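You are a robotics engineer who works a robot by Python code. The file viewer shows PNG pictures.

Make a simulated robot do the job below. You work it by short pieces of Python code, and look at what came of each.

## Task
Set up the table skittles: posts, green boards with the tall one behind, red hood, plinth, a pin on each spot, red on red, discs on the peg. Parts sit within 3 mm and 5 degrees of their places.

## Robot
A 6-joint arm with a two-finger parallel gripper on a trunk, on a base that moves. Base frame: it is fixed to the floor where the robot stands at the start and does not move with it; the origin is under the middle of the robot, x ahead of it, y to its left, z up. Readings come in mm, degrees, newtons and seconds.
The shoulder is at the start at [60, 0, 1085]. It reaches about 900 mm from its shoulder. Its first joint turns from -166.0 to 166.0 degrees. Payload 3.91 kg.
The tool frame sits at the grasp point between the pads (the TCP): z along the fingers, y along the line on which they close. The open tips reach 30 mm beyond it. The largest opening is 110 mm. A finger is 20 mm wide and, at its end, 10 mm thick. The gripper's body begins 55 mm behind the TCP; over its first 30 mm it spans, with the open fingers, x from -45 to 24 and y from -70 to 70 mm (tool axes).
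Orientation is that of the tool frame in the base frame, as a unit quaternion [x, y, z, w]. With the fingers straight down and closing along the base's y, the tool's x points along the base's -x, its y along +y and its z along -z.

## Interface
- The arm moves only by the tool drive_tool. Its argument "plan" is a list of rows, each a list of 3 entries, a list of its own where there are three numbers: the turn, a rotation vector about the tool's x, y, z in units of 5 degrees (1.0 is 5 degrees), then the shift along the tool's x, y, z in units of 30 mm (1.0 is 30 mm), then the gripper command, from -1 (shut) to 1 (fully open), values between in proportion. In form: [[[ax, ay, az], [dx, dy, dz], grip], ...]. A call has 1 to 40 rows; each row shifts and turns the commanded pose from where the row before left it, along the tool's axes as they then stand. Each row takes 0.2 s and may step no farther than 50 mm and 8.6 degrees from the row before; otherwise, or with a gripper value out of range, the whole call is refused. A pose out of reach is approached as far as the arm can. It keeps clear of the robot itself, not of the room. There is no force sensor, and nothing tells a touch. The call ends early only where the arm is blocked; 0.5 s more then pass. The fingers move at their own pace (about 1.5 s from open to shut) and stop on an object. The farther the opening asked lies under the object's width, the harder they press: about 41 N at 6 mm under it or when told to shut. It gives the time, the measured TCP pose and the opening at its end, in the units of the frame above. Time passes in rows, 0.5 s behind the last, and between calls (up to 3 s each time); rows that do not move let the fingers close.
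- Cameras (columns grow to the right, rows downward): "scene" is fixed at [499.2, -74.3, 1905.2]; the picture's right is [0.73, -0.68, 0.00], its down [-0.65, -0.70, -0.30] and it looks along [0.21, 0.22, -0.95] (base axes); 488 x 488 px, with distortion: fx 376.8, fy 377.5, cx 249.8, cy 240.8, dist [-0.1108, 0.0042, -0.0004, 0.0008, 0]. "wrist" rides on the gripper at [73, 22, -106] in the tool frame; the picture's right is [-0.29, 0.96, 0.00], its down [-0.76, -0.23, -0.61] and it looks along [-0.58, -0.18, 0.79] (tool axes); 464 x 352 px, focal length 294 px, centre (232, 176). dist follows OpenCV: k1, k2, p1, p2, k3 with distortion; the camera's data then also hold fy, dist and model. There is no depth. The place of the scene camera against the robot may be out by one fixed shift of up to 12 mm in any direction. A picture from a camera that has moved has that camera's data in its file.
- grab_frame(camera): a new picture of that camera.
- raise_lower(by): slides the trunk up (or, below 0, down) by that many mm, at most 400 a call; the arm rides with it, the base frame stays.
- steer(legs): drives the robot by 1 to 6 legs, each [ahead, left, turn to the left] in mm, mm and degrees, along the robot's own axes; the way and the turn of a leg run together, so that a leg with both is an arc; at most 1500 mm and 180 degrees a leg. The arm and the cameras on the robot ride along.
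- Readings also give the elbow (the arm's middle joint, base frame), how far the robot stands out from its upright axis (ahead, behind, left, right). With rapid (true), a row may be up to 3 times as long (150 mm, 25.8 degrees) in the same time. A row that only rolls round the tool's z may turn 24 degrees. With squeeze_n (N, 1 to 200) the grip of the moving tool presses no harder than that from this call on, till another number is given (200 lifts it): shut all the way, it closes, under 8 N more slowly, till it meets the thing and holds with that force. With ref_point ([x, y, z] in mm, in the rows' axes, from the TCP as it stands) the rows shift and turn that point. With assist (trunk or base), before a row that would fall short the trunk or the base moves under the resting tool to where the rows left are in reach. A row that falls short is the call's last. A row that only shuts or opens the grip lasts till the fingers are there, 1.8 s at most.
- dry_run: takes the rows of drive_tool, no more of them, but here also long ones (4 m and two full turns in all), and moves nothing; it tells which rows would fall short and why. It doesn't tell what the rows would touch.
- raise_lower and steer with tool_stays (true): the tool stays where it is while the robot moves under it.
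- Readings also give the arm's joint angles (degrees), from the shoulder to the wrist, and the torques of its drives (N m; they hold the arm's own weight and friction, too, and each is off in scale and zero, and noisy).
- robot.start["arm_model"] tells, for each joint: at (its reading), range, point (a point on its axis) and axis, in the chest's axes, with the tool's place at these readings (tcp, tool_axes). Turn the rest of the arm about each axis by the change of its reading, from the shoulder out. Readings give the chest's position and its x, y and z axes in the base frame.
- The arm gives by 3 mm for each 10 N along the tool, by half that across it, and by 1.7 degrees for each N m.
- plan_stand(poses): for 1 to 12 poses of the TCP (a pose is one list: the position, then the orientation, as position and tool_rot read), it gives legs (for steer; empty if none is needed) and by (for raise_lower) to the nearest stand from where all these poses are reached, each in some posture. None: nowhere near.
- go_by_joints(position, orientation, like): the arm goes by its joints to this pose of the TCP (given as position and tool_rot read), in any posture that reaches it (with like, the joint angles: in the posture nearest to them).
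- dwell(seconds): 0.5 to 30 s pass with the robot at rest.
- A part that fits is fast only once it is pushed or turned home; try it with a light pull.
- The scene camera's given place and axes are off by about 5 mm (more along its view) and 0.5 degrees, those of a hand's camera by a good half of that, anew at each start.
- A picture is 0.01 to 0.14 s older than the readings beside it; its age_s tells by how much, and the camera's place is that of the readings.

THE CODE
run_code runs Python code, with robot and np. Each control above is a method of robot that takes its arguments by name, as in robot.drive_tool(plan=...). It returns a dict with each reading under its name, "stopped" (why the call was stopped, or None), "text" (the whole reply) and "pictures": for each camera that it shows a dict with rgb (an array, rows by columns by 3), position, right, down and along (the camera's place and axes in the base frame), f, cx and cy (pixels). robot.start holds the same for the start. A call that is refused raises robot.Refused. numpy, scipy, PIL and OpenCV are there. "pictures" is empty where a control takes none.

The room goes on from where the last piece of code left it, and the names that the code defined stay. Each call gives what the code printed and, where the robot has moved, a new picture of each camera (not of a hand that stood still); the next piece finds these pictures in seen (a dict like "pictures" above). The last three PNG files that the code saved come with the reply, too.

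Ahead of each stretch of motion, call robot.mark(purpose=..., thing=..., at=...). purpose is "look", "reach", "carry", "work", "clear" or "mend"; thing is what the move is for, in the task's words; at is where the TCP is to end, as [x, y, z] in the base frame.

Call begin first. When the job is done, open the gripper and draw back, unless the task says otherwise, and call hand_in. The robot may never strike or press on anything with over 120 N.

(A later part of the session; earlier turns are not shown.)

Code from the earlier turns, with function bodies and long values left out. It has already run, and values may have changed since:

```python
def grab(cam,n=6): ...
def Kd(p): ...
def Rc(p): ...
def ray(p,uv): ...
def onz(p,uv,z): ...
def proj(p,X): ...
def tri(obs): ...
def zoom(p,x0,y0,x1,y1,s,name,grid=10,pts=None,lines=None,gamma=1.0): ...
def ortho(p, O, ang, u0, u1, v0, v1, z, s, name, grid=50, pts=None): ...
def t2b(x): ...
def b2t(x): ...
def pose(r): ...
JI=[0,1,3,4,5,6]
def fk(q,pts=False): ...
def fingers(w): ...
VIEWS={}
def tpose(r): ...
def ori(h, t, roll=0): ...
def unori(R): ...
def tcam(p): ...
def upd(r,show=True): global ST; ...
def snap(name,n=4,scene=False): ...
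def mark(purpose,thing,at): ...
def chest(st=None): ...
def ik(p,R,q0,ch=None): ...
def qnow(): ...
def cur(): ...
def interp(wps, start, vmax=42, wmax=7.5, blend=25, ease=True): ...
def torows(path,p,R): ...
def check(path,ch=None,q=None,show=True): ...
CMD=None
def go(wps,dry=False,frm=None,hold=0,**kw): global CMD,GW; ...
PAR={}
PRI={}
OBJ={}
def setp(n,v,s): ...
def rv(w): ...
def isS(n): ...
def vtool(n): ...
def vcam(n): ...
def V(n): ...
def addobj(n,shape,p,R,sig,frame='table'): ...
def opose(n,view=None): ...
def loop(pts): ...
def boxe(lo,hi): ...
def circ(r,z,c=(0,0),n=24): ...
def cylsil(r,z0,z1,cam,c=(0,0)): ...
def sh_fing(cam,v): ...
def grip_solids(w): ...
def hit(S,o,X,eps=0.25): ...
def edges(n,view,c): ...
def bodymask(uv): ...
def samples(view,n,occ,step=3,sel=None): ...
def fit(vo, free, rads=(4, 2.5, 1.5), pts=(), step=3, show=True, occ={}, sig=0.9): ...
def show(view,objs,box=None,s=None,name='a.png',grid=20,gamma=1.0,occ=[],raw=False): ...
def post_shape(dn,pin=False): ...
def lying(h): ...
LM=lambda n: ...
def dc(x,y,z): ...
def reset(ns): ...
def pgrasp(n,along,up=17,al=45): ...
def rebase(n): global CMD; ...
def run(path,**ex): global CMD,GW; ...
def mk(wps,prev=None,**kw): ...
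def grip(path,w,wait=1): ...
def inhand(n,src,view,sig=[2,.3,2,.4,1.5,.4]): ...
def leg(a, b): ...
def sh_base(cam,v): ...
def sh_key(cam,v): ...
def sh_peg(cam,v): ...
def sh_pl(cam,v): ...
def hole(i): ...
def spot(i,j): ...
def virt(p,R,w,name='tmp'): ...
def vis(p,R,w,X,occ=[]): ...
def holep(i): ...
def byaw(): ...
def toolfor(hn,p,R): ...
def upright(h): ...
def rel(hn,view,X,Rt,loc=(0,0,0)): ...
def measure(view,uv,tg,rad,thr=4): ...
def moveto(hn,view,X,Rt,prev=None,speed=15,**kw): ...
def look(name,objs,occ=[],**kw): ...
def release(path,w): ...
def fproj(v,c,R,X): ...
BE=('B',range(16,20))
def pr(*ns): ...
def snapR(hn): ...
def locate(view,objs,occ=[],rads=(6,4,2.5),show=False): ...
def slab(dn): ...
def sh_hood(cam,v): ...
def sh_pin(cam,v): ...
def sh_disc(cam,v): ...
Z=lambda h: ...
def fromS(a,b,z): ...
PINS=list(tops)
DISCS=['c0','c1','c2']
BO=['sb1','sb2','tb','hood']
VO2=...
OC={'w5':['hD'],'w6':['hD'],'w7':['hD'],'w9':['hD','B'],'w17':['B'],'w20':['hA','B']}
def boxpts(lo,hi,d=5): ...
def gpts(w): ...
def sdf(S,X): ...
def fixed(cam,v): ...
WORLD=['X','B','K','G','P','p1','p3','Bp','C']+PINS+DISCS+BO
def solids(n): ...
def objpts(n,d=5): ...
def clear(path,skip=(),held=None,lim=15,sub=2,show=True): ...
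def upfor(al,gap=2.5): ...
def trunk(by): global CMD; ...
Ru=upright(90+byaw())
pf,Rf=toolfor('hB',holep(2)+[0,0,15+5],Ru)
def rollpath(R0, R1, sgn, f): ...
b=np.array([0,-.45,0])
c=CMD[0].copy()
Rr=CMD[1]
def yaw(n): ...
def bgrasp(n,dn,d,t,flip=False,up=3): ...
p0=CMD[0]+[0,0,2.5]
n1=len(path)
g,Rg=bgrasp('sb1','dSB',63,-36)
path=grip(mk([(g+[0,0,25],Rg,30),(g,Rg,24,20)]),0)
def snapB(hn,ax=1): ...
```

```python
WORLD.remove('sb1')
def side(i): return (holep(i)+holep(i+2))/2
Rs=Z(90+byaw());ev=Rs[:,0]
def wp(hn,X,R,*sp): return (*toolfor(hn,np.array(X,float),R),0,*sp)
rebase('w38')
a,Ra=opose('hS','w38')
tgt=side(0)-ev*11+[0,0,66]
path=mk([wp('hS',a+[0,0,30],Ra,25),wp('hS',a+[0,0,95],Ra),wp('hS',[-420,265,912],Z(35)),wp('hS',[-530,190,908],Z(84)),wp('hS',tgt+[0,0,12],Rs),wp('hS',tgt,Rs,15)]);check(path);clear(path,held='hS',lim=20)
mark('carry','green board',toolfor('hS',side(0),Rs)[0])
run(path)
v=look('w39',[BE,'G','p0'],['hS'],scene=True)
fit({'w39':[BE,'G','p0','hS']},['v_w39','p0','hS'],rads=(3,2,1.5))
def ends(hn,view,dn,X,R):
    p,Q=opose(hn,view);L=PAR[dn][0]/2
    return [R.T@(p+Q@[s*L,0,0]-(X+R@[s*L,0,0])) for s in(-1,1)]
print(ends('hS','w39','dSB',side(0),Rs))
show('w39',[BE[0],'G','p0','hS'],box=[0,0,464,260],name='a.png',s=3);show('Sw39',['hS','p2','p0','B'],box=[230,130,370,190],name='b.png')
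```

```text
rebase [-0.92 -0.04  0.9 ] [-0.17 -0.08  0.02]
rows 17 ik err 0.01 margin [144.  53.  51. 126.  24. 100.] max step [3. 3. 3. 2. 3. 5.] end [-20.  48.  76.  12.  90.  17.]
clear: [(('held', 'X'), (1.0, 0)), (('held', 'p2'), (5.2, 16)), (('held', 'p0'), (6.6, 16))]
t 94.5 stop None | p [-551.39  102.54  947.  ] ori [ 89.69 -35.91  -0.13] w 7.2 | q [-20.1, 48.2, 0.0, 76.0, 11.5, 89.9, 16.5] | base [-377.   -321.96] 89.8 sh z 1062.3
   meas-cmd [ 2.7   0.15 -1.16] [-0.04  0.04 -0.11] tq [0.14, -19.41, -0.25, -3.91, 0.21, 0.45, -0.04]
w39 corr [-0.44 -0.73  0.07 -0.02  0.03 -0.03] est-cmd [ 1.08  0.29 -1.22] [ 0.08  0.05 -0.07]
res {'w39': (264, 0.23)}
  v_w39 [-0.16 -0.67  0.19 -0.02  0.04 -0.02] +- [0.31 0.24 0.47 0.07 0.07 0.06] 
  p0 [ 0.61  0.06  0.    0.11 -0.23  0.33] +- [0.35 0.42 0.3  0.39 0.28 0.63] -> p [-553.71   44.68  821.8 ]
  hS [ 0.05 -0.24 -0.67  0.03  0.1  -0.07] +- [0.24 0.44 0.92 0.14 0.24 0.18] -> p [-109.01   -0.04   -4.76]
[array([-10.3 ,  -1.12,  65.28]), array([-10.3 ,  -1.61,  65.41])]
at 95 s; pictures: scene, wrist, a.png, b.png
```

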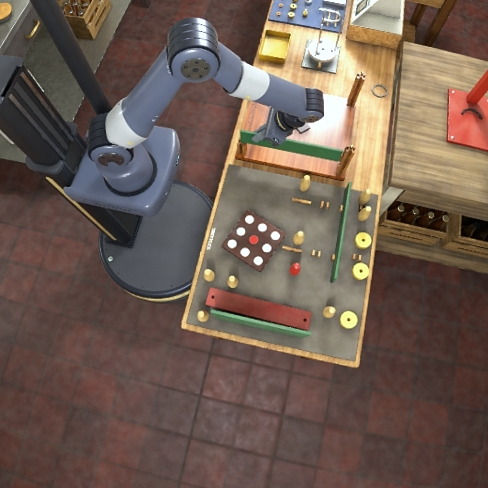

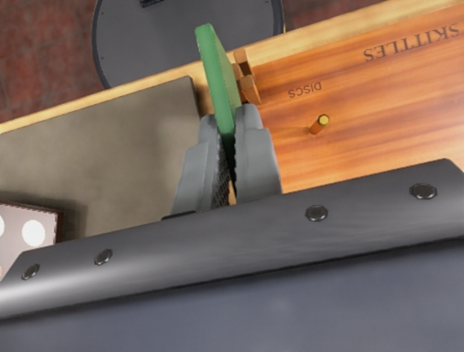

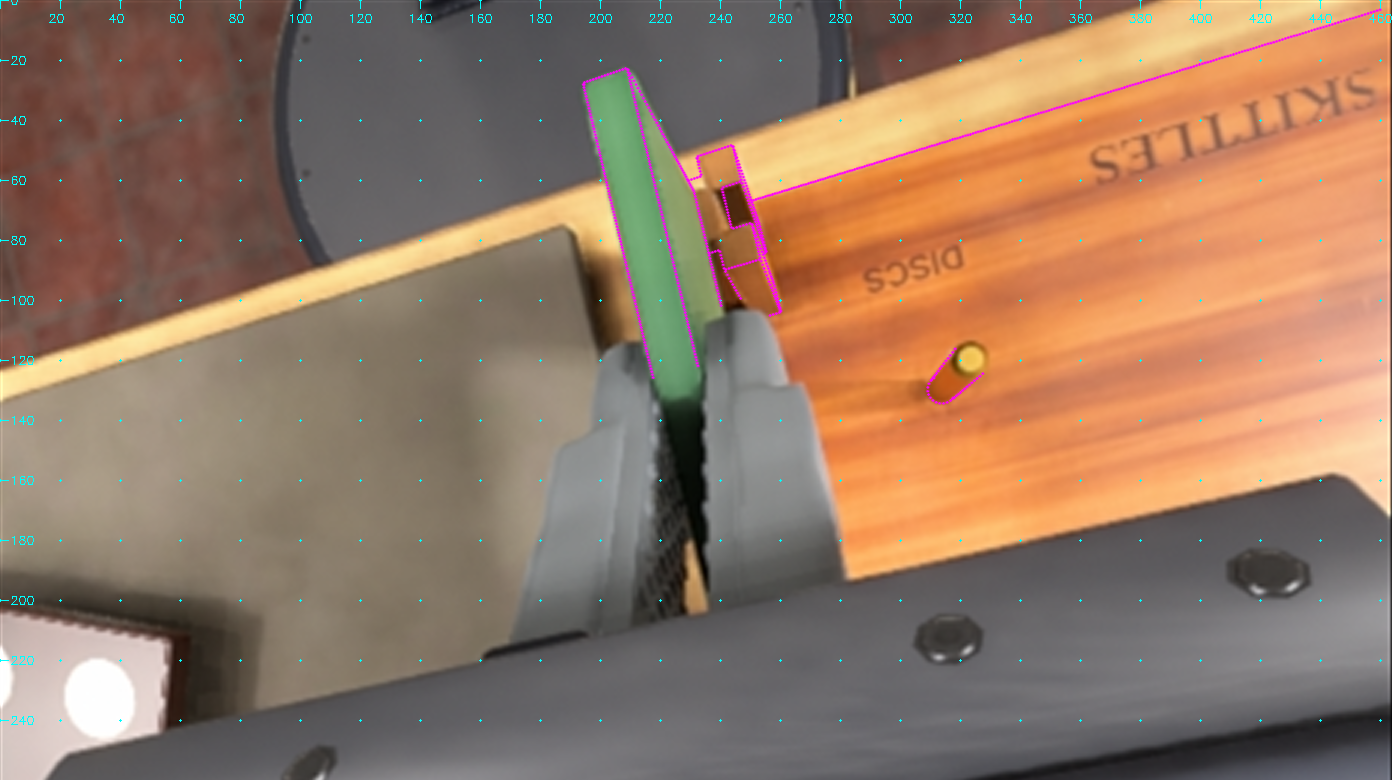

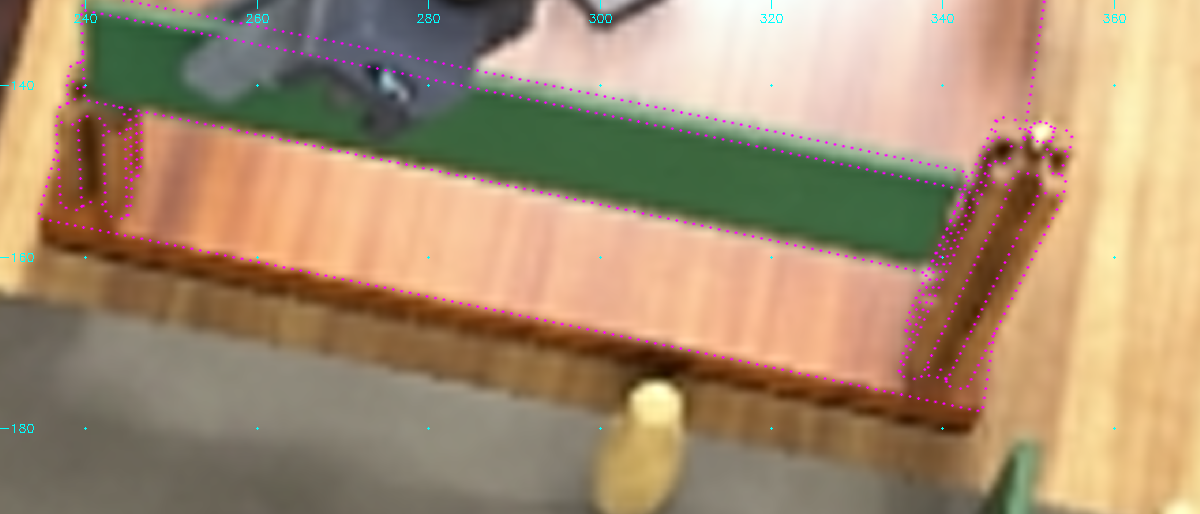

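```python
_vt=vtool
def vtool(n):
    if isS(n) and n[1:] in VIEWS and n[1:].startswith('w'): return _vt(n[1:])
    return _vt(n)
import inspect,re
def fit(vo,free,rads=(4,2.5,1.5),pts=(),step=3,show=True,occ={},sig=0.9):
    for w in vo: vtool(w)
    for q in pts: vtool(q[0])
    idx=[(n,j) for n in dict.fromkeys(free) for j in range(len(PAR[n])) if PRI[n][1][j]>0]
    mu=np.array([PRI[n][0][j] for n,j in idx]);sg=np.array([PRI[n][1][j] for n,j in idx])
    def put(x):
        for (n,j),a in zip(idx,x): PAR[n][j]=a
    for rad in rads:
        M={}
        for w,os_ in vo.items():
            M[w]=[]
            for n in os_:
                n,sel=n if isinstance(n,tuple) else (n,None)
                I,Tt,uv,tg=samples(w,n,[m if isinstance(m,str) else m[0] for m in os_]+occ.get(w,[]),step if not isS(w) else 2,sel)
                if len(I)==0 or rad==0: continue
                nr,off,wt=measure(w,uv,tg,rad if not isS(w) else min(rad,2));k=wt>0
                if k.any(): M[w].append((n,I[k],Tt[k],uv[k]+nr[k]*off[k,None],nr[k],wt[k]))
        def rview(w):
            c,R=vcam(w);o=[np.zeros(0)]
            for n,I,Tt,q,nr,wt in M.get(w,[]):
                E=edges(n,w,c)[0];o.append(((fproj(VIEWS[w],c,R,E[I,0]+(E[I,1]-E[I,0])*Tt[:,None])-q)*nr).sum(1))
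            for vw,n,X,q in pts:
                if vw==w:
                    p,Ro=opose(n,w) if n else (0,np.eye(3));X=X() if callable(X) else np.array(X,float);o.append(fproj(VIEWS[w],c,R,(Ro@X+p)[None])[0]-q)
            return np.concatenate(o)
        WS=list(dict.fromkeys(list(vo)+[q[0] for q in pts]))
        WT={w:np.concatenate([np.zeros(0)]+[m[5] for m in M.get(w,[])]+[np.full(2,4.) for q in pts if q[0]==w]) for w in WS}
        x=np.array([PAR[n][j] for n,j in idx])
        for it in range(3):
            A=np.diag(1/sg**2);b=(mu-x)/sg**2
            for w in WS:
                put(x);r=rview(w)
                if len(r)==0: continue
                used={m[0] for m in M.get(w,[])}|{q[1] for q in pts if q[0]==w and q[1]};used|={OBJ[m]['frame'] for m in used}
                J=np.zeros((len(r),len(x)))
                for j,(n,_) in enumerate(idx):
                    if n.startswith('v_') and n!='v_'+w.lstrip('S') or n==('he' if isS(w) else 'sc') or (n in OBJ and n not in used): continue
                    PAR[n][_]+=.01;J[:,j]=(rview(w)-r)/.01;PAR[n][_]-=.01
                ww=WT[w]/sig**2/(1+(r/(max(.3*rad,.4) if rad else 50))**2);A+=J.T@(J*ww[:,None]);b-=J.T@(r*ww)
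            x=x+np.linalg.solve(A,b)
        put(x)
    sd=np.sqrt(np.diag(np.linalg.inv(A)))
    if show:
        print('res',{w:(len(WT[w]),round(float(np.median(abs(rview(w)))),2)) for w in WS if len(WT[w])})
        for n in dict.fromkeys(free):
            s=np.zeros(len(PAR[n]))
            for (m,j),a in zip(idx,sd):
                if m==n:s[j]=a
            print(' ',n,PAR[n],'+-',s,('-> p %s'%opose(n)[0] if n in OBJ else ''))
PAR['dS'][2]=6.7;PRI['dS'][0][2]=6.5;PRI['dS'][1][2]=.5
fit({'w39':[BE,'G','p0','hS'],'w38':['hS','sb2','n0','n6','n7'],'w17':['p1']},['v_w39','v_w38','p0','hS','dS'],rads=(2,1.5))
print(ends('hS','w39','dSB',side(0),Rs))
fit({'w39':[BE,'G','p0','hS'],'w38':['hS','sb2','n0','n6','n7'],'Sw39':['hS','p2'],'w37':['p2'],'w36':['p2']},['v_w39','v_w38','p0','hS','p2'],rads=(2,1.5),occ={'Sw39':['p0']})
print(ends('hS','w39','dSB',side(0),Rs))
show('w39',['p0','hS'],box=[210,35,280,115],name='a.png',s=9,raw=True)
```

```text
res {'w39': (269, 0.23), 'w38': (404, 0.22), 'w17': (273, 0.2)}
  v_w39 [-0.21 -0.67  0.18 -0.02  0.04 -0.02] +- [0.31 0.24 0.47 0.07 0.07 0.06] 
  v_w38 [ 0.98 -1.46  0.22  0.1  -0.05 -0.06] +- [0.07 0.05 0.11 0.06 0.07 0.04] 
  p0 [ 0.79 -0.11  0.01  0.15 -0.27  0.52] +- [0.36 0.41 0.3  0.38 0.28 0.63] -> p [-553.53   44.51  821.81]
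  hS [ 0.1  -0.16 -0.89  0.06  0.15 -0.08] +- [0.2  0.36 0.86 0.11 0.23 0.15] -> p [-108.95    0.04   -4.98]
  dS [13.11  4.72  6.64 59.07  6.54 14.06] +- [0.05 0.08 0.26 0.13 0.42 1.04] 
[array([-10.21,  -1.07,  65.62]), array([-10.22,  -1.4 ,  65.49])]
res {'w39': (270, 0.24), 'w38': (404, 0.21), 'Sw39': (293, 0.36), 'w37': (61, 0.26), 'w36': (206, 0.31)}
  v_w39 [-0.12 -0.71  0.06 -0.02  0.03 -0.02] +- [0.3  0.24 0.46 0.07 0.07 0.06] 
  v_w38 [ 0.98 -1.46  0.22  0.1  -0.04 -0.06] +- [0.07 0.05 0.11 0.06 0.07 0.04] 
  p0 [ 0.84 -0.09  0.01  0.2  -0.18  0.44] +- [0.35 0.4  0.3  0.37 0.28 0.63] -> p [-553.48   44.52  821.81]
  hS [ 0.05 -0.34 -0.25  0.06  0.06 -0.05] +- [0.17 0.29 0.6  0.1  0.2  0.13] -> p [-109.01   -0.14   -4.34]
  p2 [-0.03  0.04  0.18 -0.17 -0.01 -0.25] +- [0.11 0.14 0.24 0.19 0.12 0.44] -> p [-553.    363.92  822.01]
[array([-10.59,  -1.29,  64.7 ]), array([-10.59,  -1.74,  65.07])]
at 95 s; pictures: a.png
```

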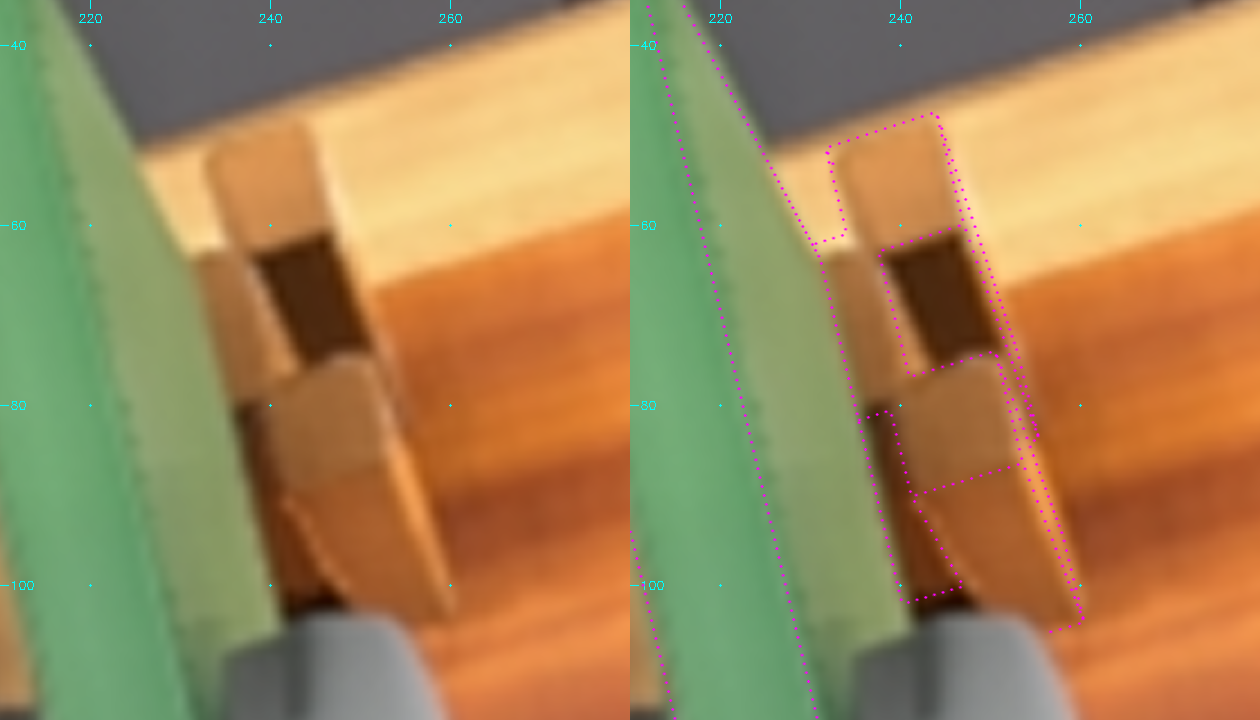

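```python
PAR['dS'][:]=[12.8,4.65,6.6,59.3,6.1,14.9];PRI['dS']=(PAR['dS'].copy(),np.zeros(6))
fit({'w39':[BE,'G','p0','hS']},['v_w39','p0'],rads=(2,1.5),show=False);pr('p0');print(ends('hS','w39','dSB',side(0),Rs))
mark('work','green board',toolfor('hS',side(0),Rs)[0])
Rs2=Z(90+byaw()+0.07);X=side(0)+[.2,0,0]
rebase('w39')
path=mk([wp('hS',X-ev*8+[0,0,64.5],Rs2,4),wp('hS',X+ev*.8+[0,0,63],Rs2,4)],ease=False)
run(path)
v=look('w40',[BE,'G','p0'],['hS'],scene=True)
print(ends('hS','w40','dSB',side(0),Rs))
show('w40',['p0','hS'],box=[200,35,280,115],name='a.png',s=8,raw=True);show('Sw40',['hS','p2'],box=[320,130,370,185],name='b.png',raw=True)
```

```text
p0 [ 0.69 -0.03  0.    0.16 -0.34  0.33] [-553.63   44.59  821.81]
[array([-10.54,  -1.21,  64.82]), array([-10.54,  -1.67,  65.18])]
rebase [ 1.33  0.36 -1.11] [ 0.08  0.06 -0.06]
t 95.4 stop None | p [-553.55  111.92  945.5 ] ori [ 90.14 -35.96  -0.42] w 7.2 | q [-20.0, 49.6, 0.0, 73.5, 11.1, 91.2, 16.2] | base [-376.98 -322.1 ] 89.8 sh z 1063.3
   meas-cmd [ 0.2  -2.24  0.34] [-0.09 -0.22  0.41] tq [0.3, -18.82, 0.0, -6.1, -0.05, -0.67, -0.01]
w40 corr [ 0.29 -0.27  0.48 -0.02  0.   -0.02] est-cmd [ 0.3  -2.32  0.62] [-0.12 -0.04  0.44]
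[array([-1.63, -1.21, 63.75]), array([-1.65,  1.5 , 63.12])]
at 95 s; pictures: scene, wrist, a.png, b.png
```

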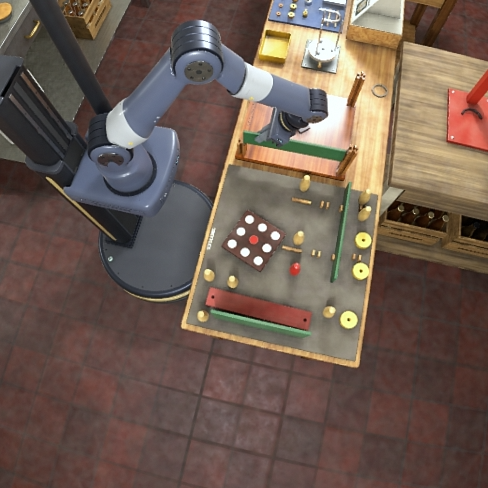

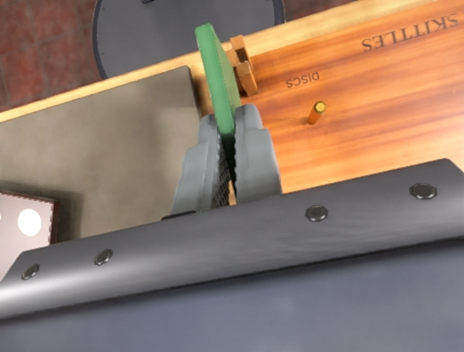

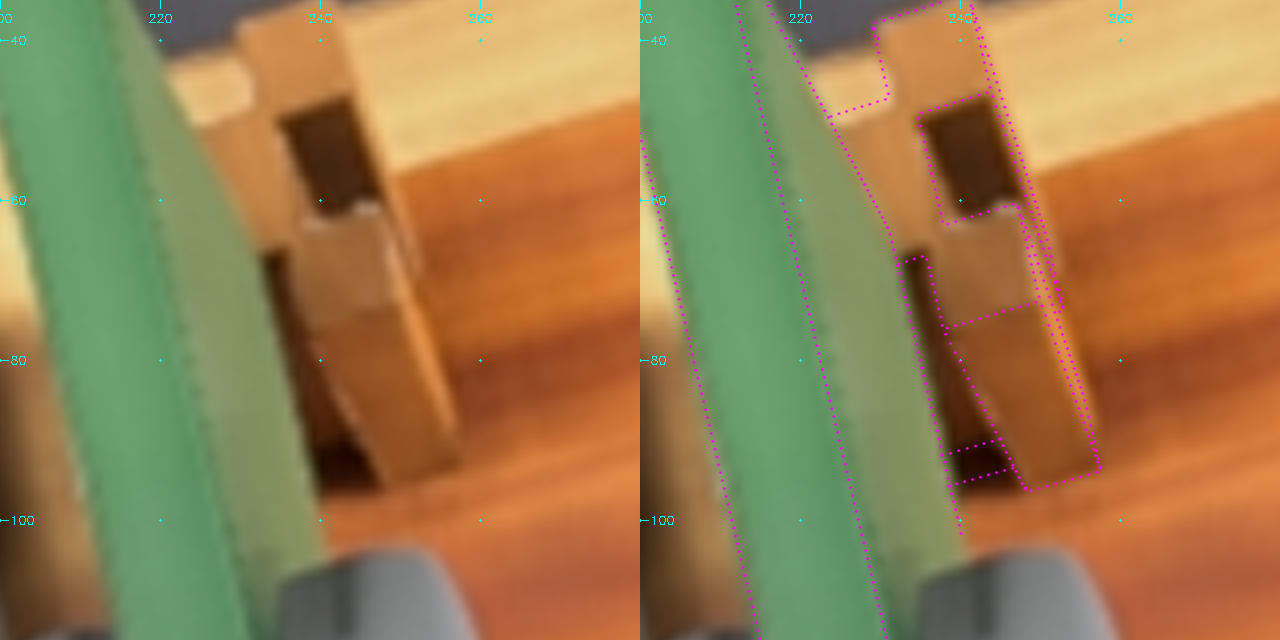

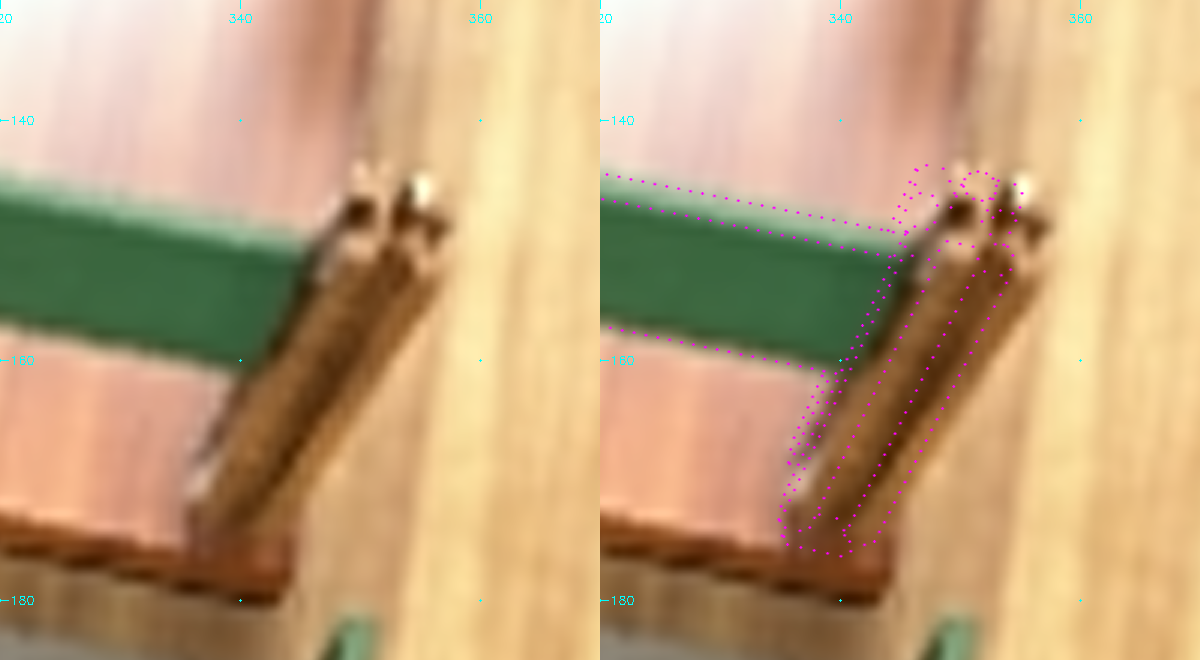

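```python
addobj('p2t',OBJ['p2']['shape'],holep(2)+[0,.7,1],rv([-4,0,0])@upright(90+byaw()),[.7,.7,.5,2,2,4])
fit({'Sw40':['hS','p2t']},['p2t'],rads=(2,1.5,1.2))
p,R=opose('p2t');a,Q=opose('hS','w40');L=PAR['dSB'][0]/2
for z in(0,57): print(R.T@(a+Q@[L,0,z]-p))
# board's far part seen by the scene camera, before and now
for w in('w39','w40'):
    a,Q=opose('hS',w);addobj('tmpb',slab('dSB'),a,Q,[3,0,0,0,0,1]);fit({'S'+w:[('tmpb',[0,2,4,6])]},['tmpb'],rads=(2,1.5),occ={'S'+w:['p2t' if w=='w40' else 'p2','p0']})
for w in('w39','w40'):
    print(ik(*vtool(w),qnow())[0],np.array(VIEWS[w]['st']['joint angles'])[JI])
print(ik(*CMD,qnow())[0])
show('Sw40',['hS','p2t'],box=[325,135,365,180],name='b.png',raw=True,s=16);show('Sw39',['hS','p2'],box=[325,135,365,180],name='a.png',raw=True,s=16)
```

```text
res {'Sw40': (291, 0.32)}
  p2t [ 0.03  0.22  0.01  0.52 -0.51  0.11] +- [0.66 0.5  0.5  0.32 0.47 1.92] -> p [-552.94  364.81  822.85]
[13.16 -0.98 61.42]
[ 16.51  -0.49 118.32]
res {'Sw39': (153, 0.38)}
  tmpb [0.4  0.   0.   0.   0.   0.22] +- [0.33 0.   0.   0.   0.   0.21] -> p [-551.85  193.7   886.82]
res {'Sw40': (152, 0.35)}
  tmpb [0.29 0.   0.   0.   0.   0.25] +- [0.33 0.   0.   0.   0.   0.21] -> p [-553.51  202.61  885.25]
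[-20.1   48.46  75.85  11.49  89.84  16.51] [-20.1  48.2  76.   11.5  89.9  16.5]
[-19.97  49.82  73.51  11.07  91.1   16.15] [-20.   49.6  73.5  11.1  91.2  16.2]
[-19.82  50.06  73.13  11.23  91.08  16.39]
at 95 s; pictures: b.png, a.png
```

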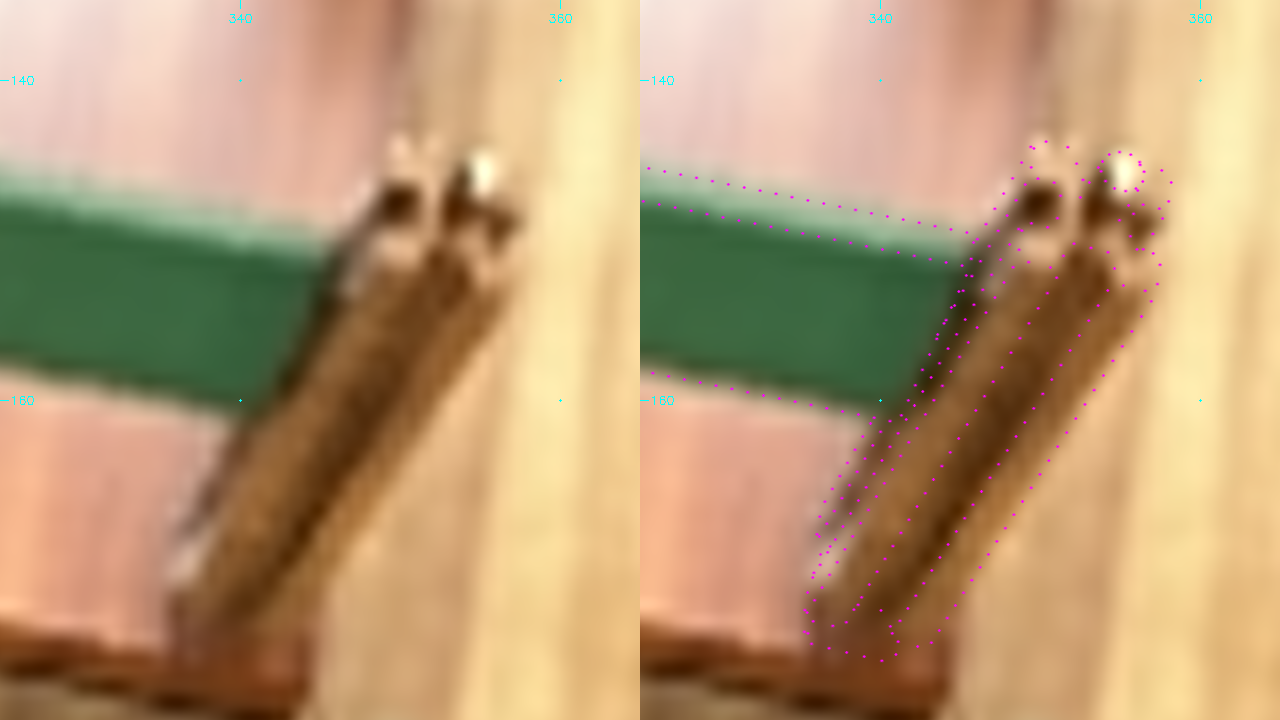

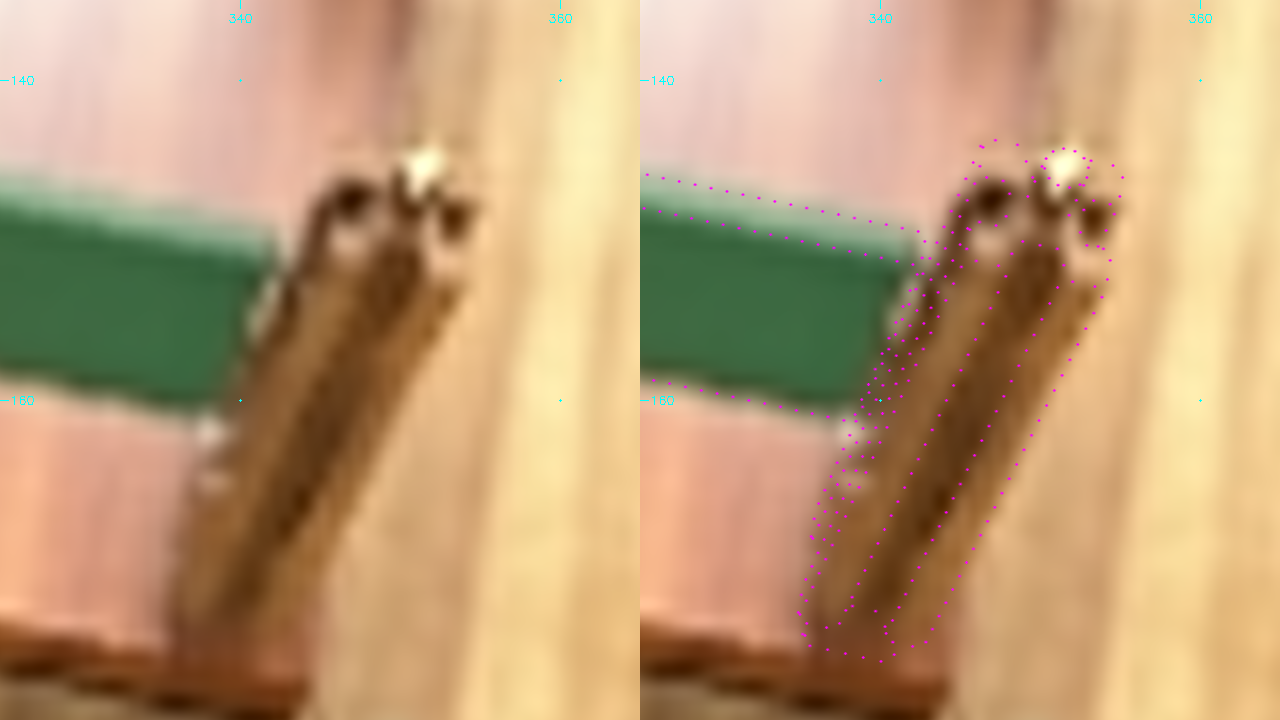

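```python
mark('mend','green board',toolfor('hS',side(0)+[0,0,63],Rs)[0])
Rs3=Z(90+byaw()-0.12)
path=mk([wp('hS',X-ev*4.2+[0,0,63],Rs2,5),wp('hS',X+[.3,0,0]-ev*4.2+[0,0,63],Rs3,5)],ease=False);path+=[path[-1]]
run(path)
v=look('w41',[BE,'G','p0'],['hS'],scene=True)
print(ends('hS','w41','dSB',side(0),Rs))
show('Sw41',['hS','p2'],box=[325,135,365,180],name='a.png',raw=True,s=16)
```

```text
t 96.1 stop None | p [-554.36  107.75  945.9 ] ori [ 90.12 -35.94  -0.16] w 7.2 | q [-20.1, 49.3, 0.0, 74.1, 11.2, 90.9, 16.3] | base [-377.   -321.96] 89.8 sh z 1062.4
   meas-cmd [-0.59 -1.42  0.74] [-0.08 -0.    0.42] tq [-0.6, -19.82, -0.11, -4.11, 0.23, 0.41, -0.01]
w41 corr [ 0.94  0.07  0.06  0.03 -0.01  0.01] est-cmd [0.1  0.33 0.65] [-0.06  0.07  0.45]
[array([-3.93, -0.69, 63.72]), array([-3.94,  1.05, 63.38])]
at 96 s; pictures: scene, wrist, a.png
```

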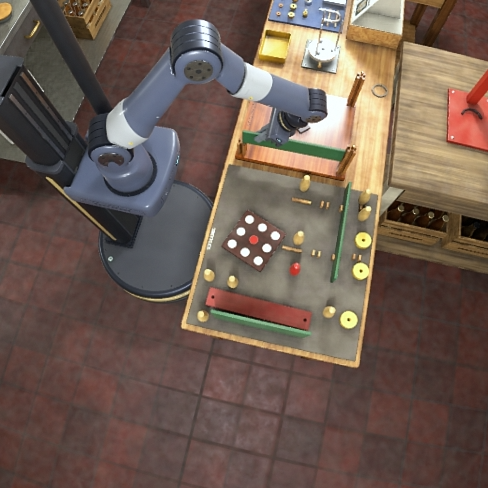

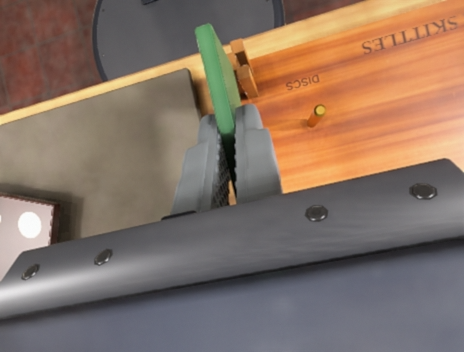

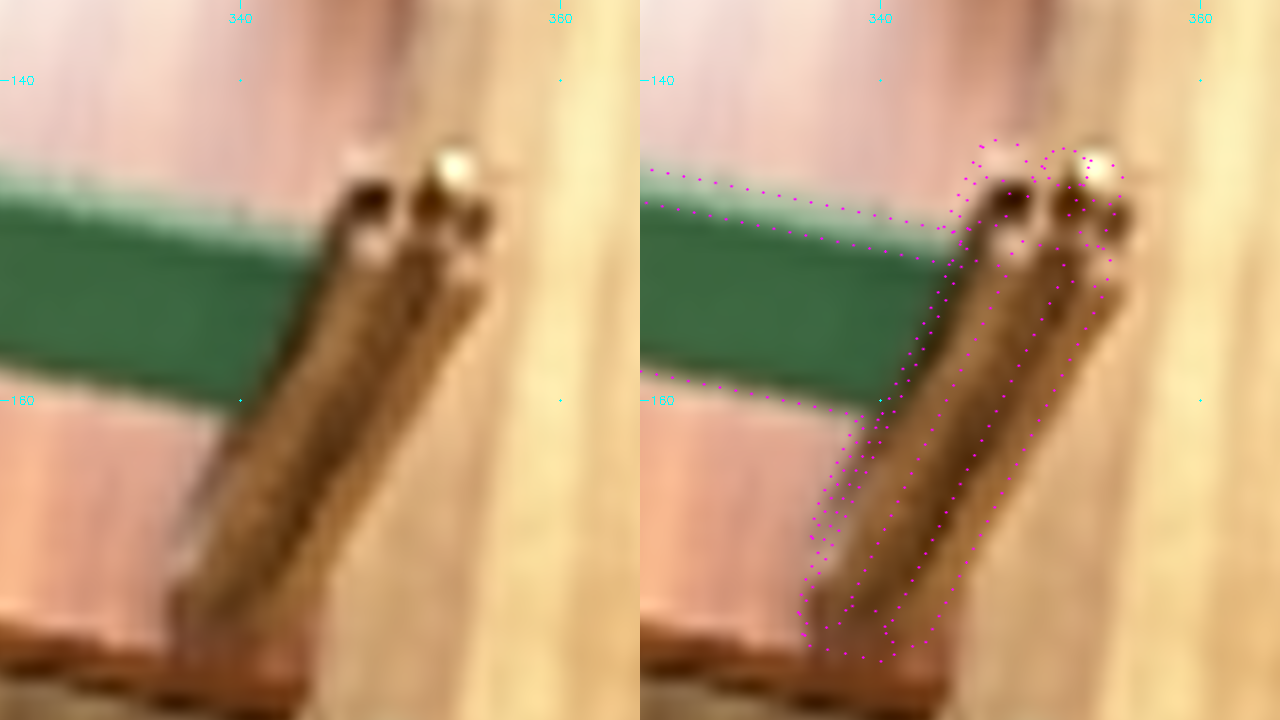

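```python
rebase('w41')
Rs3=Z(90+byaw()+0.02);X=side(0)+[.55,0,0]
path=mk([wp('hS',X-ev*4.0+[0,0,63],Rs3,5)],ease=False);path+=[path[-1]]
run(path)
v=look('w42',[BE,'G','p0'],['hS'],scene=True)
print(ends('hS','w42','dSB',side(0),Rs))
show('Sw42',['hS','p2'],box=[325,135,365,180],name='a.png',raw=True,s=16)
```

```text
rebase [0.1  0.33 0.65] [-0.06  0.07  0.45]
t 96.7 stop None | p [-554.79  108.53  943.2 ] ori [ 89.76 -35.64  -0.11] w 7.2 | q [-20.1, 49.1, 0.0, 74.6, 11.4, 90.2, 16.5] | base [-377.   -321.96] 89.8 sh z 1062.4
   meas-cmd [-1.3  -0.83 -1.96] [ 0.23  0.04 -0.11] tq [0.55, -19.16, -0.26, -4.05, 0.09, 0.45, -0.01]
w42 corr [ 1.07  0.32 -0.36  0.01 -0.01  0.  ] est-cmd [-0.67 -0.28 -0.96] [ 0.22  0.03 -0.07]
[array([-4.04,  0.17, 61.8 ]), array([-4.04, -0.08, 62.99])]
at 97 s; pictures: scene, wrist, a.png
```

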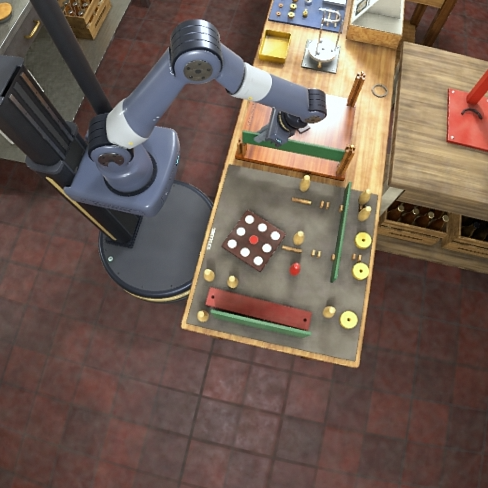

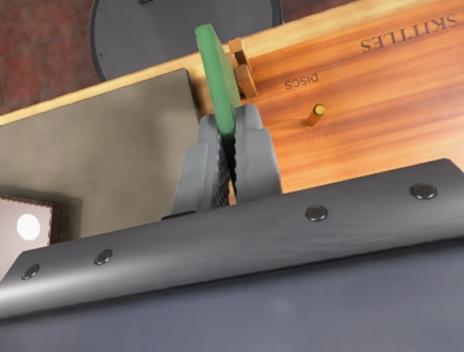

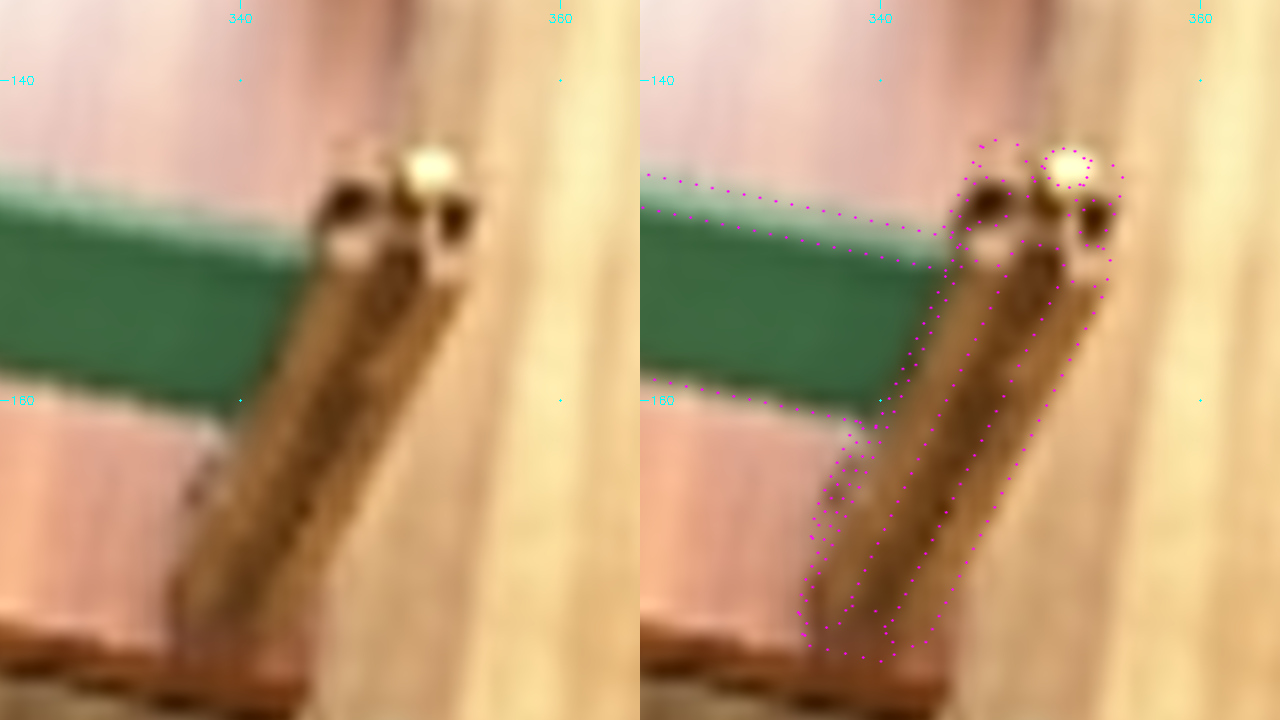

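```python
mark('work','green board',toolfor('hS',side(0),Rs)[0])
c=CMD[0].copy();Rr=CMD[1]
run(mk([(c+ev*5.0+[.2,0,0],Rr,0,3)],ease=False))
v=look('w43',[BE,'G','p0'],['hS'],scene=True)
fit({'w43':[BE,'G','p0','hS']},['v_w43'],rads=(1.5,),show=False)
print(ends('hS','w43','dSB',side(0),Rs))
show('w43',['p0','hS'],box=[200,25,280,105],name='a.png',s=8,raw=True);show('Sw43',['hS','p2'],box=[325,135,365,180],name='b.png',raw=True,s=16)
```

```text
t 97.4 stop None | p [-551.93  114.45  943.7 ] ori [ 89.9  -35.57  -0.17] w 7.2 | q [-19.8, 49.6, 0.0, 73.5, 11.2, 90.9, 16.4] | base [-377.   -321.96] 89.8 sh z 1062.4
   meas-cmd [ 1.35  0.08 -1.46] [ 0.29 -0.01  0.07] tq [-0.03, -19.69, -0.16, -3.98, 0.05, 0.42, 0.05]
w43 corr [ 0.01 -0.53  0.18 -0.03  0.04 -0.02] est-cmd [ 0.13 -0.39 -0.6 ] [ 0.14  0.02 -0.06]
[array([ 0.76, -0.84, 62.25]), array([ 0.76, -1.05, 62.98])]
at 97 s; pictures: scene, wrist, a.png, b.png
```

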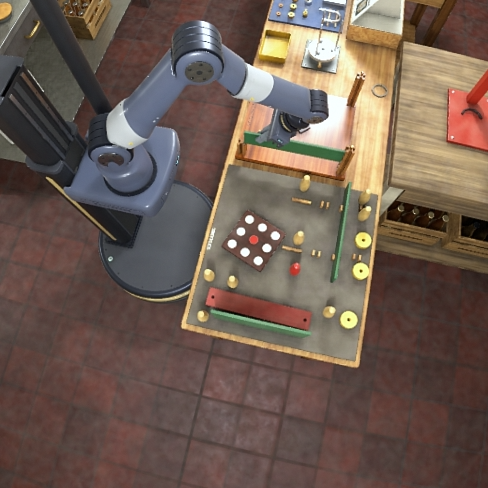

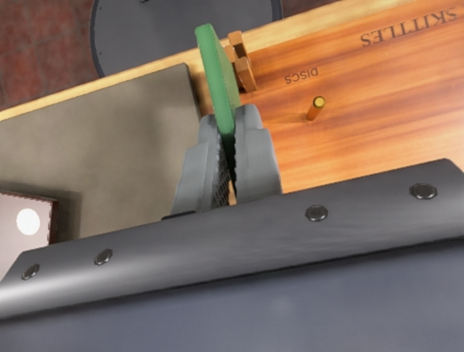

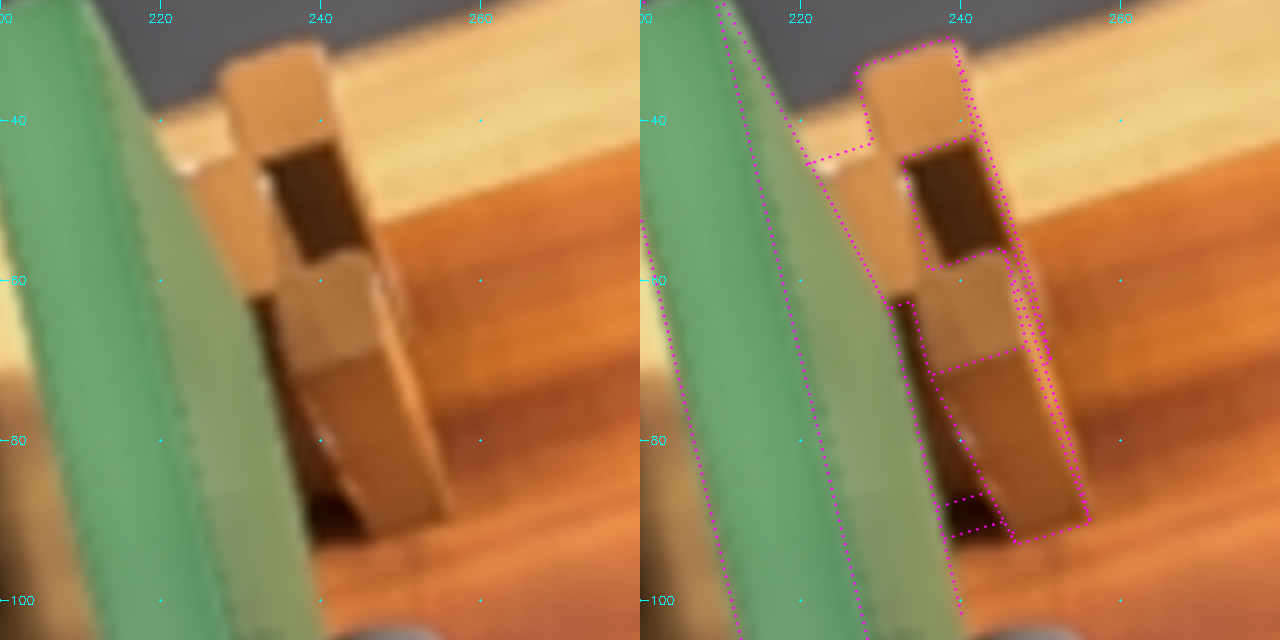

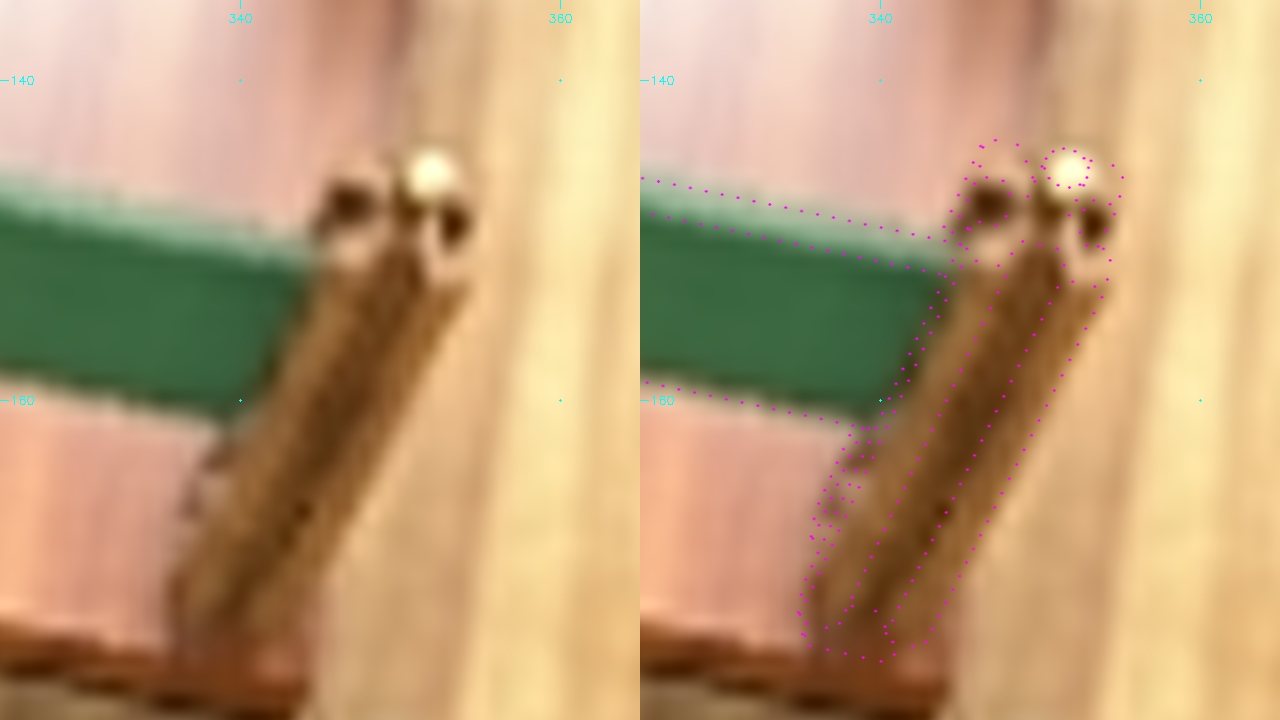

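```python
c=CMD[0].copy()
run(mk([(c+[-.2,0,-9],Rr,0,4)],ease=False))
v=look('w44',[BE,'G','p0'],['hS'],scene=True)
h0=PAR['hS'].copy();fit({'w44':['hS']},['hS'],rads=(3,1.5),show=False);print(PAR['hS']-h0);PAR['hS']=h0
print(ends('hS','w44','dSB',side(0),Rs))
show('w44',['p0','hS'],box=[180,10,280,110],name='a.png',s=7,raw=True);show('Sw44',['hS','p2'],box=[325,135,365,180],name='b.png',raw=True,s=12)
```

```text
t 98.3 stop None | p [-553.21  114.    935.6 ] ori [ 89.84 -35.51  -0.02] w 7.2 | q [-19.8, 50.7, 0.0, 73.5, 11.3, 89.8, 16.2] | base [-377.   -321.96] 89.8 sh z 1062.4
   meas-cmd [ 0.27 -0.37 -0.56] [ 0.35  0.11 -0.07] tq [0.04, -19.78, 0.11, -4.38, 0.07, 0.49, -0.03]
w44 corr [-0.12 -0.71  0.08  0.01  0.01 -0.04] est-cmd [-0.47  0.33 -0.68] [ 0.12 -0.06 -0.05]
[-0.04  0.12 -0.48 -0.03  0.05 -0.05]
[array([ 1.46, -0.15, 53.18]), array([ 1.46, -0.29, 53.85])]
at 98 s; pictures: scene, wrist, a.png, b.png
```

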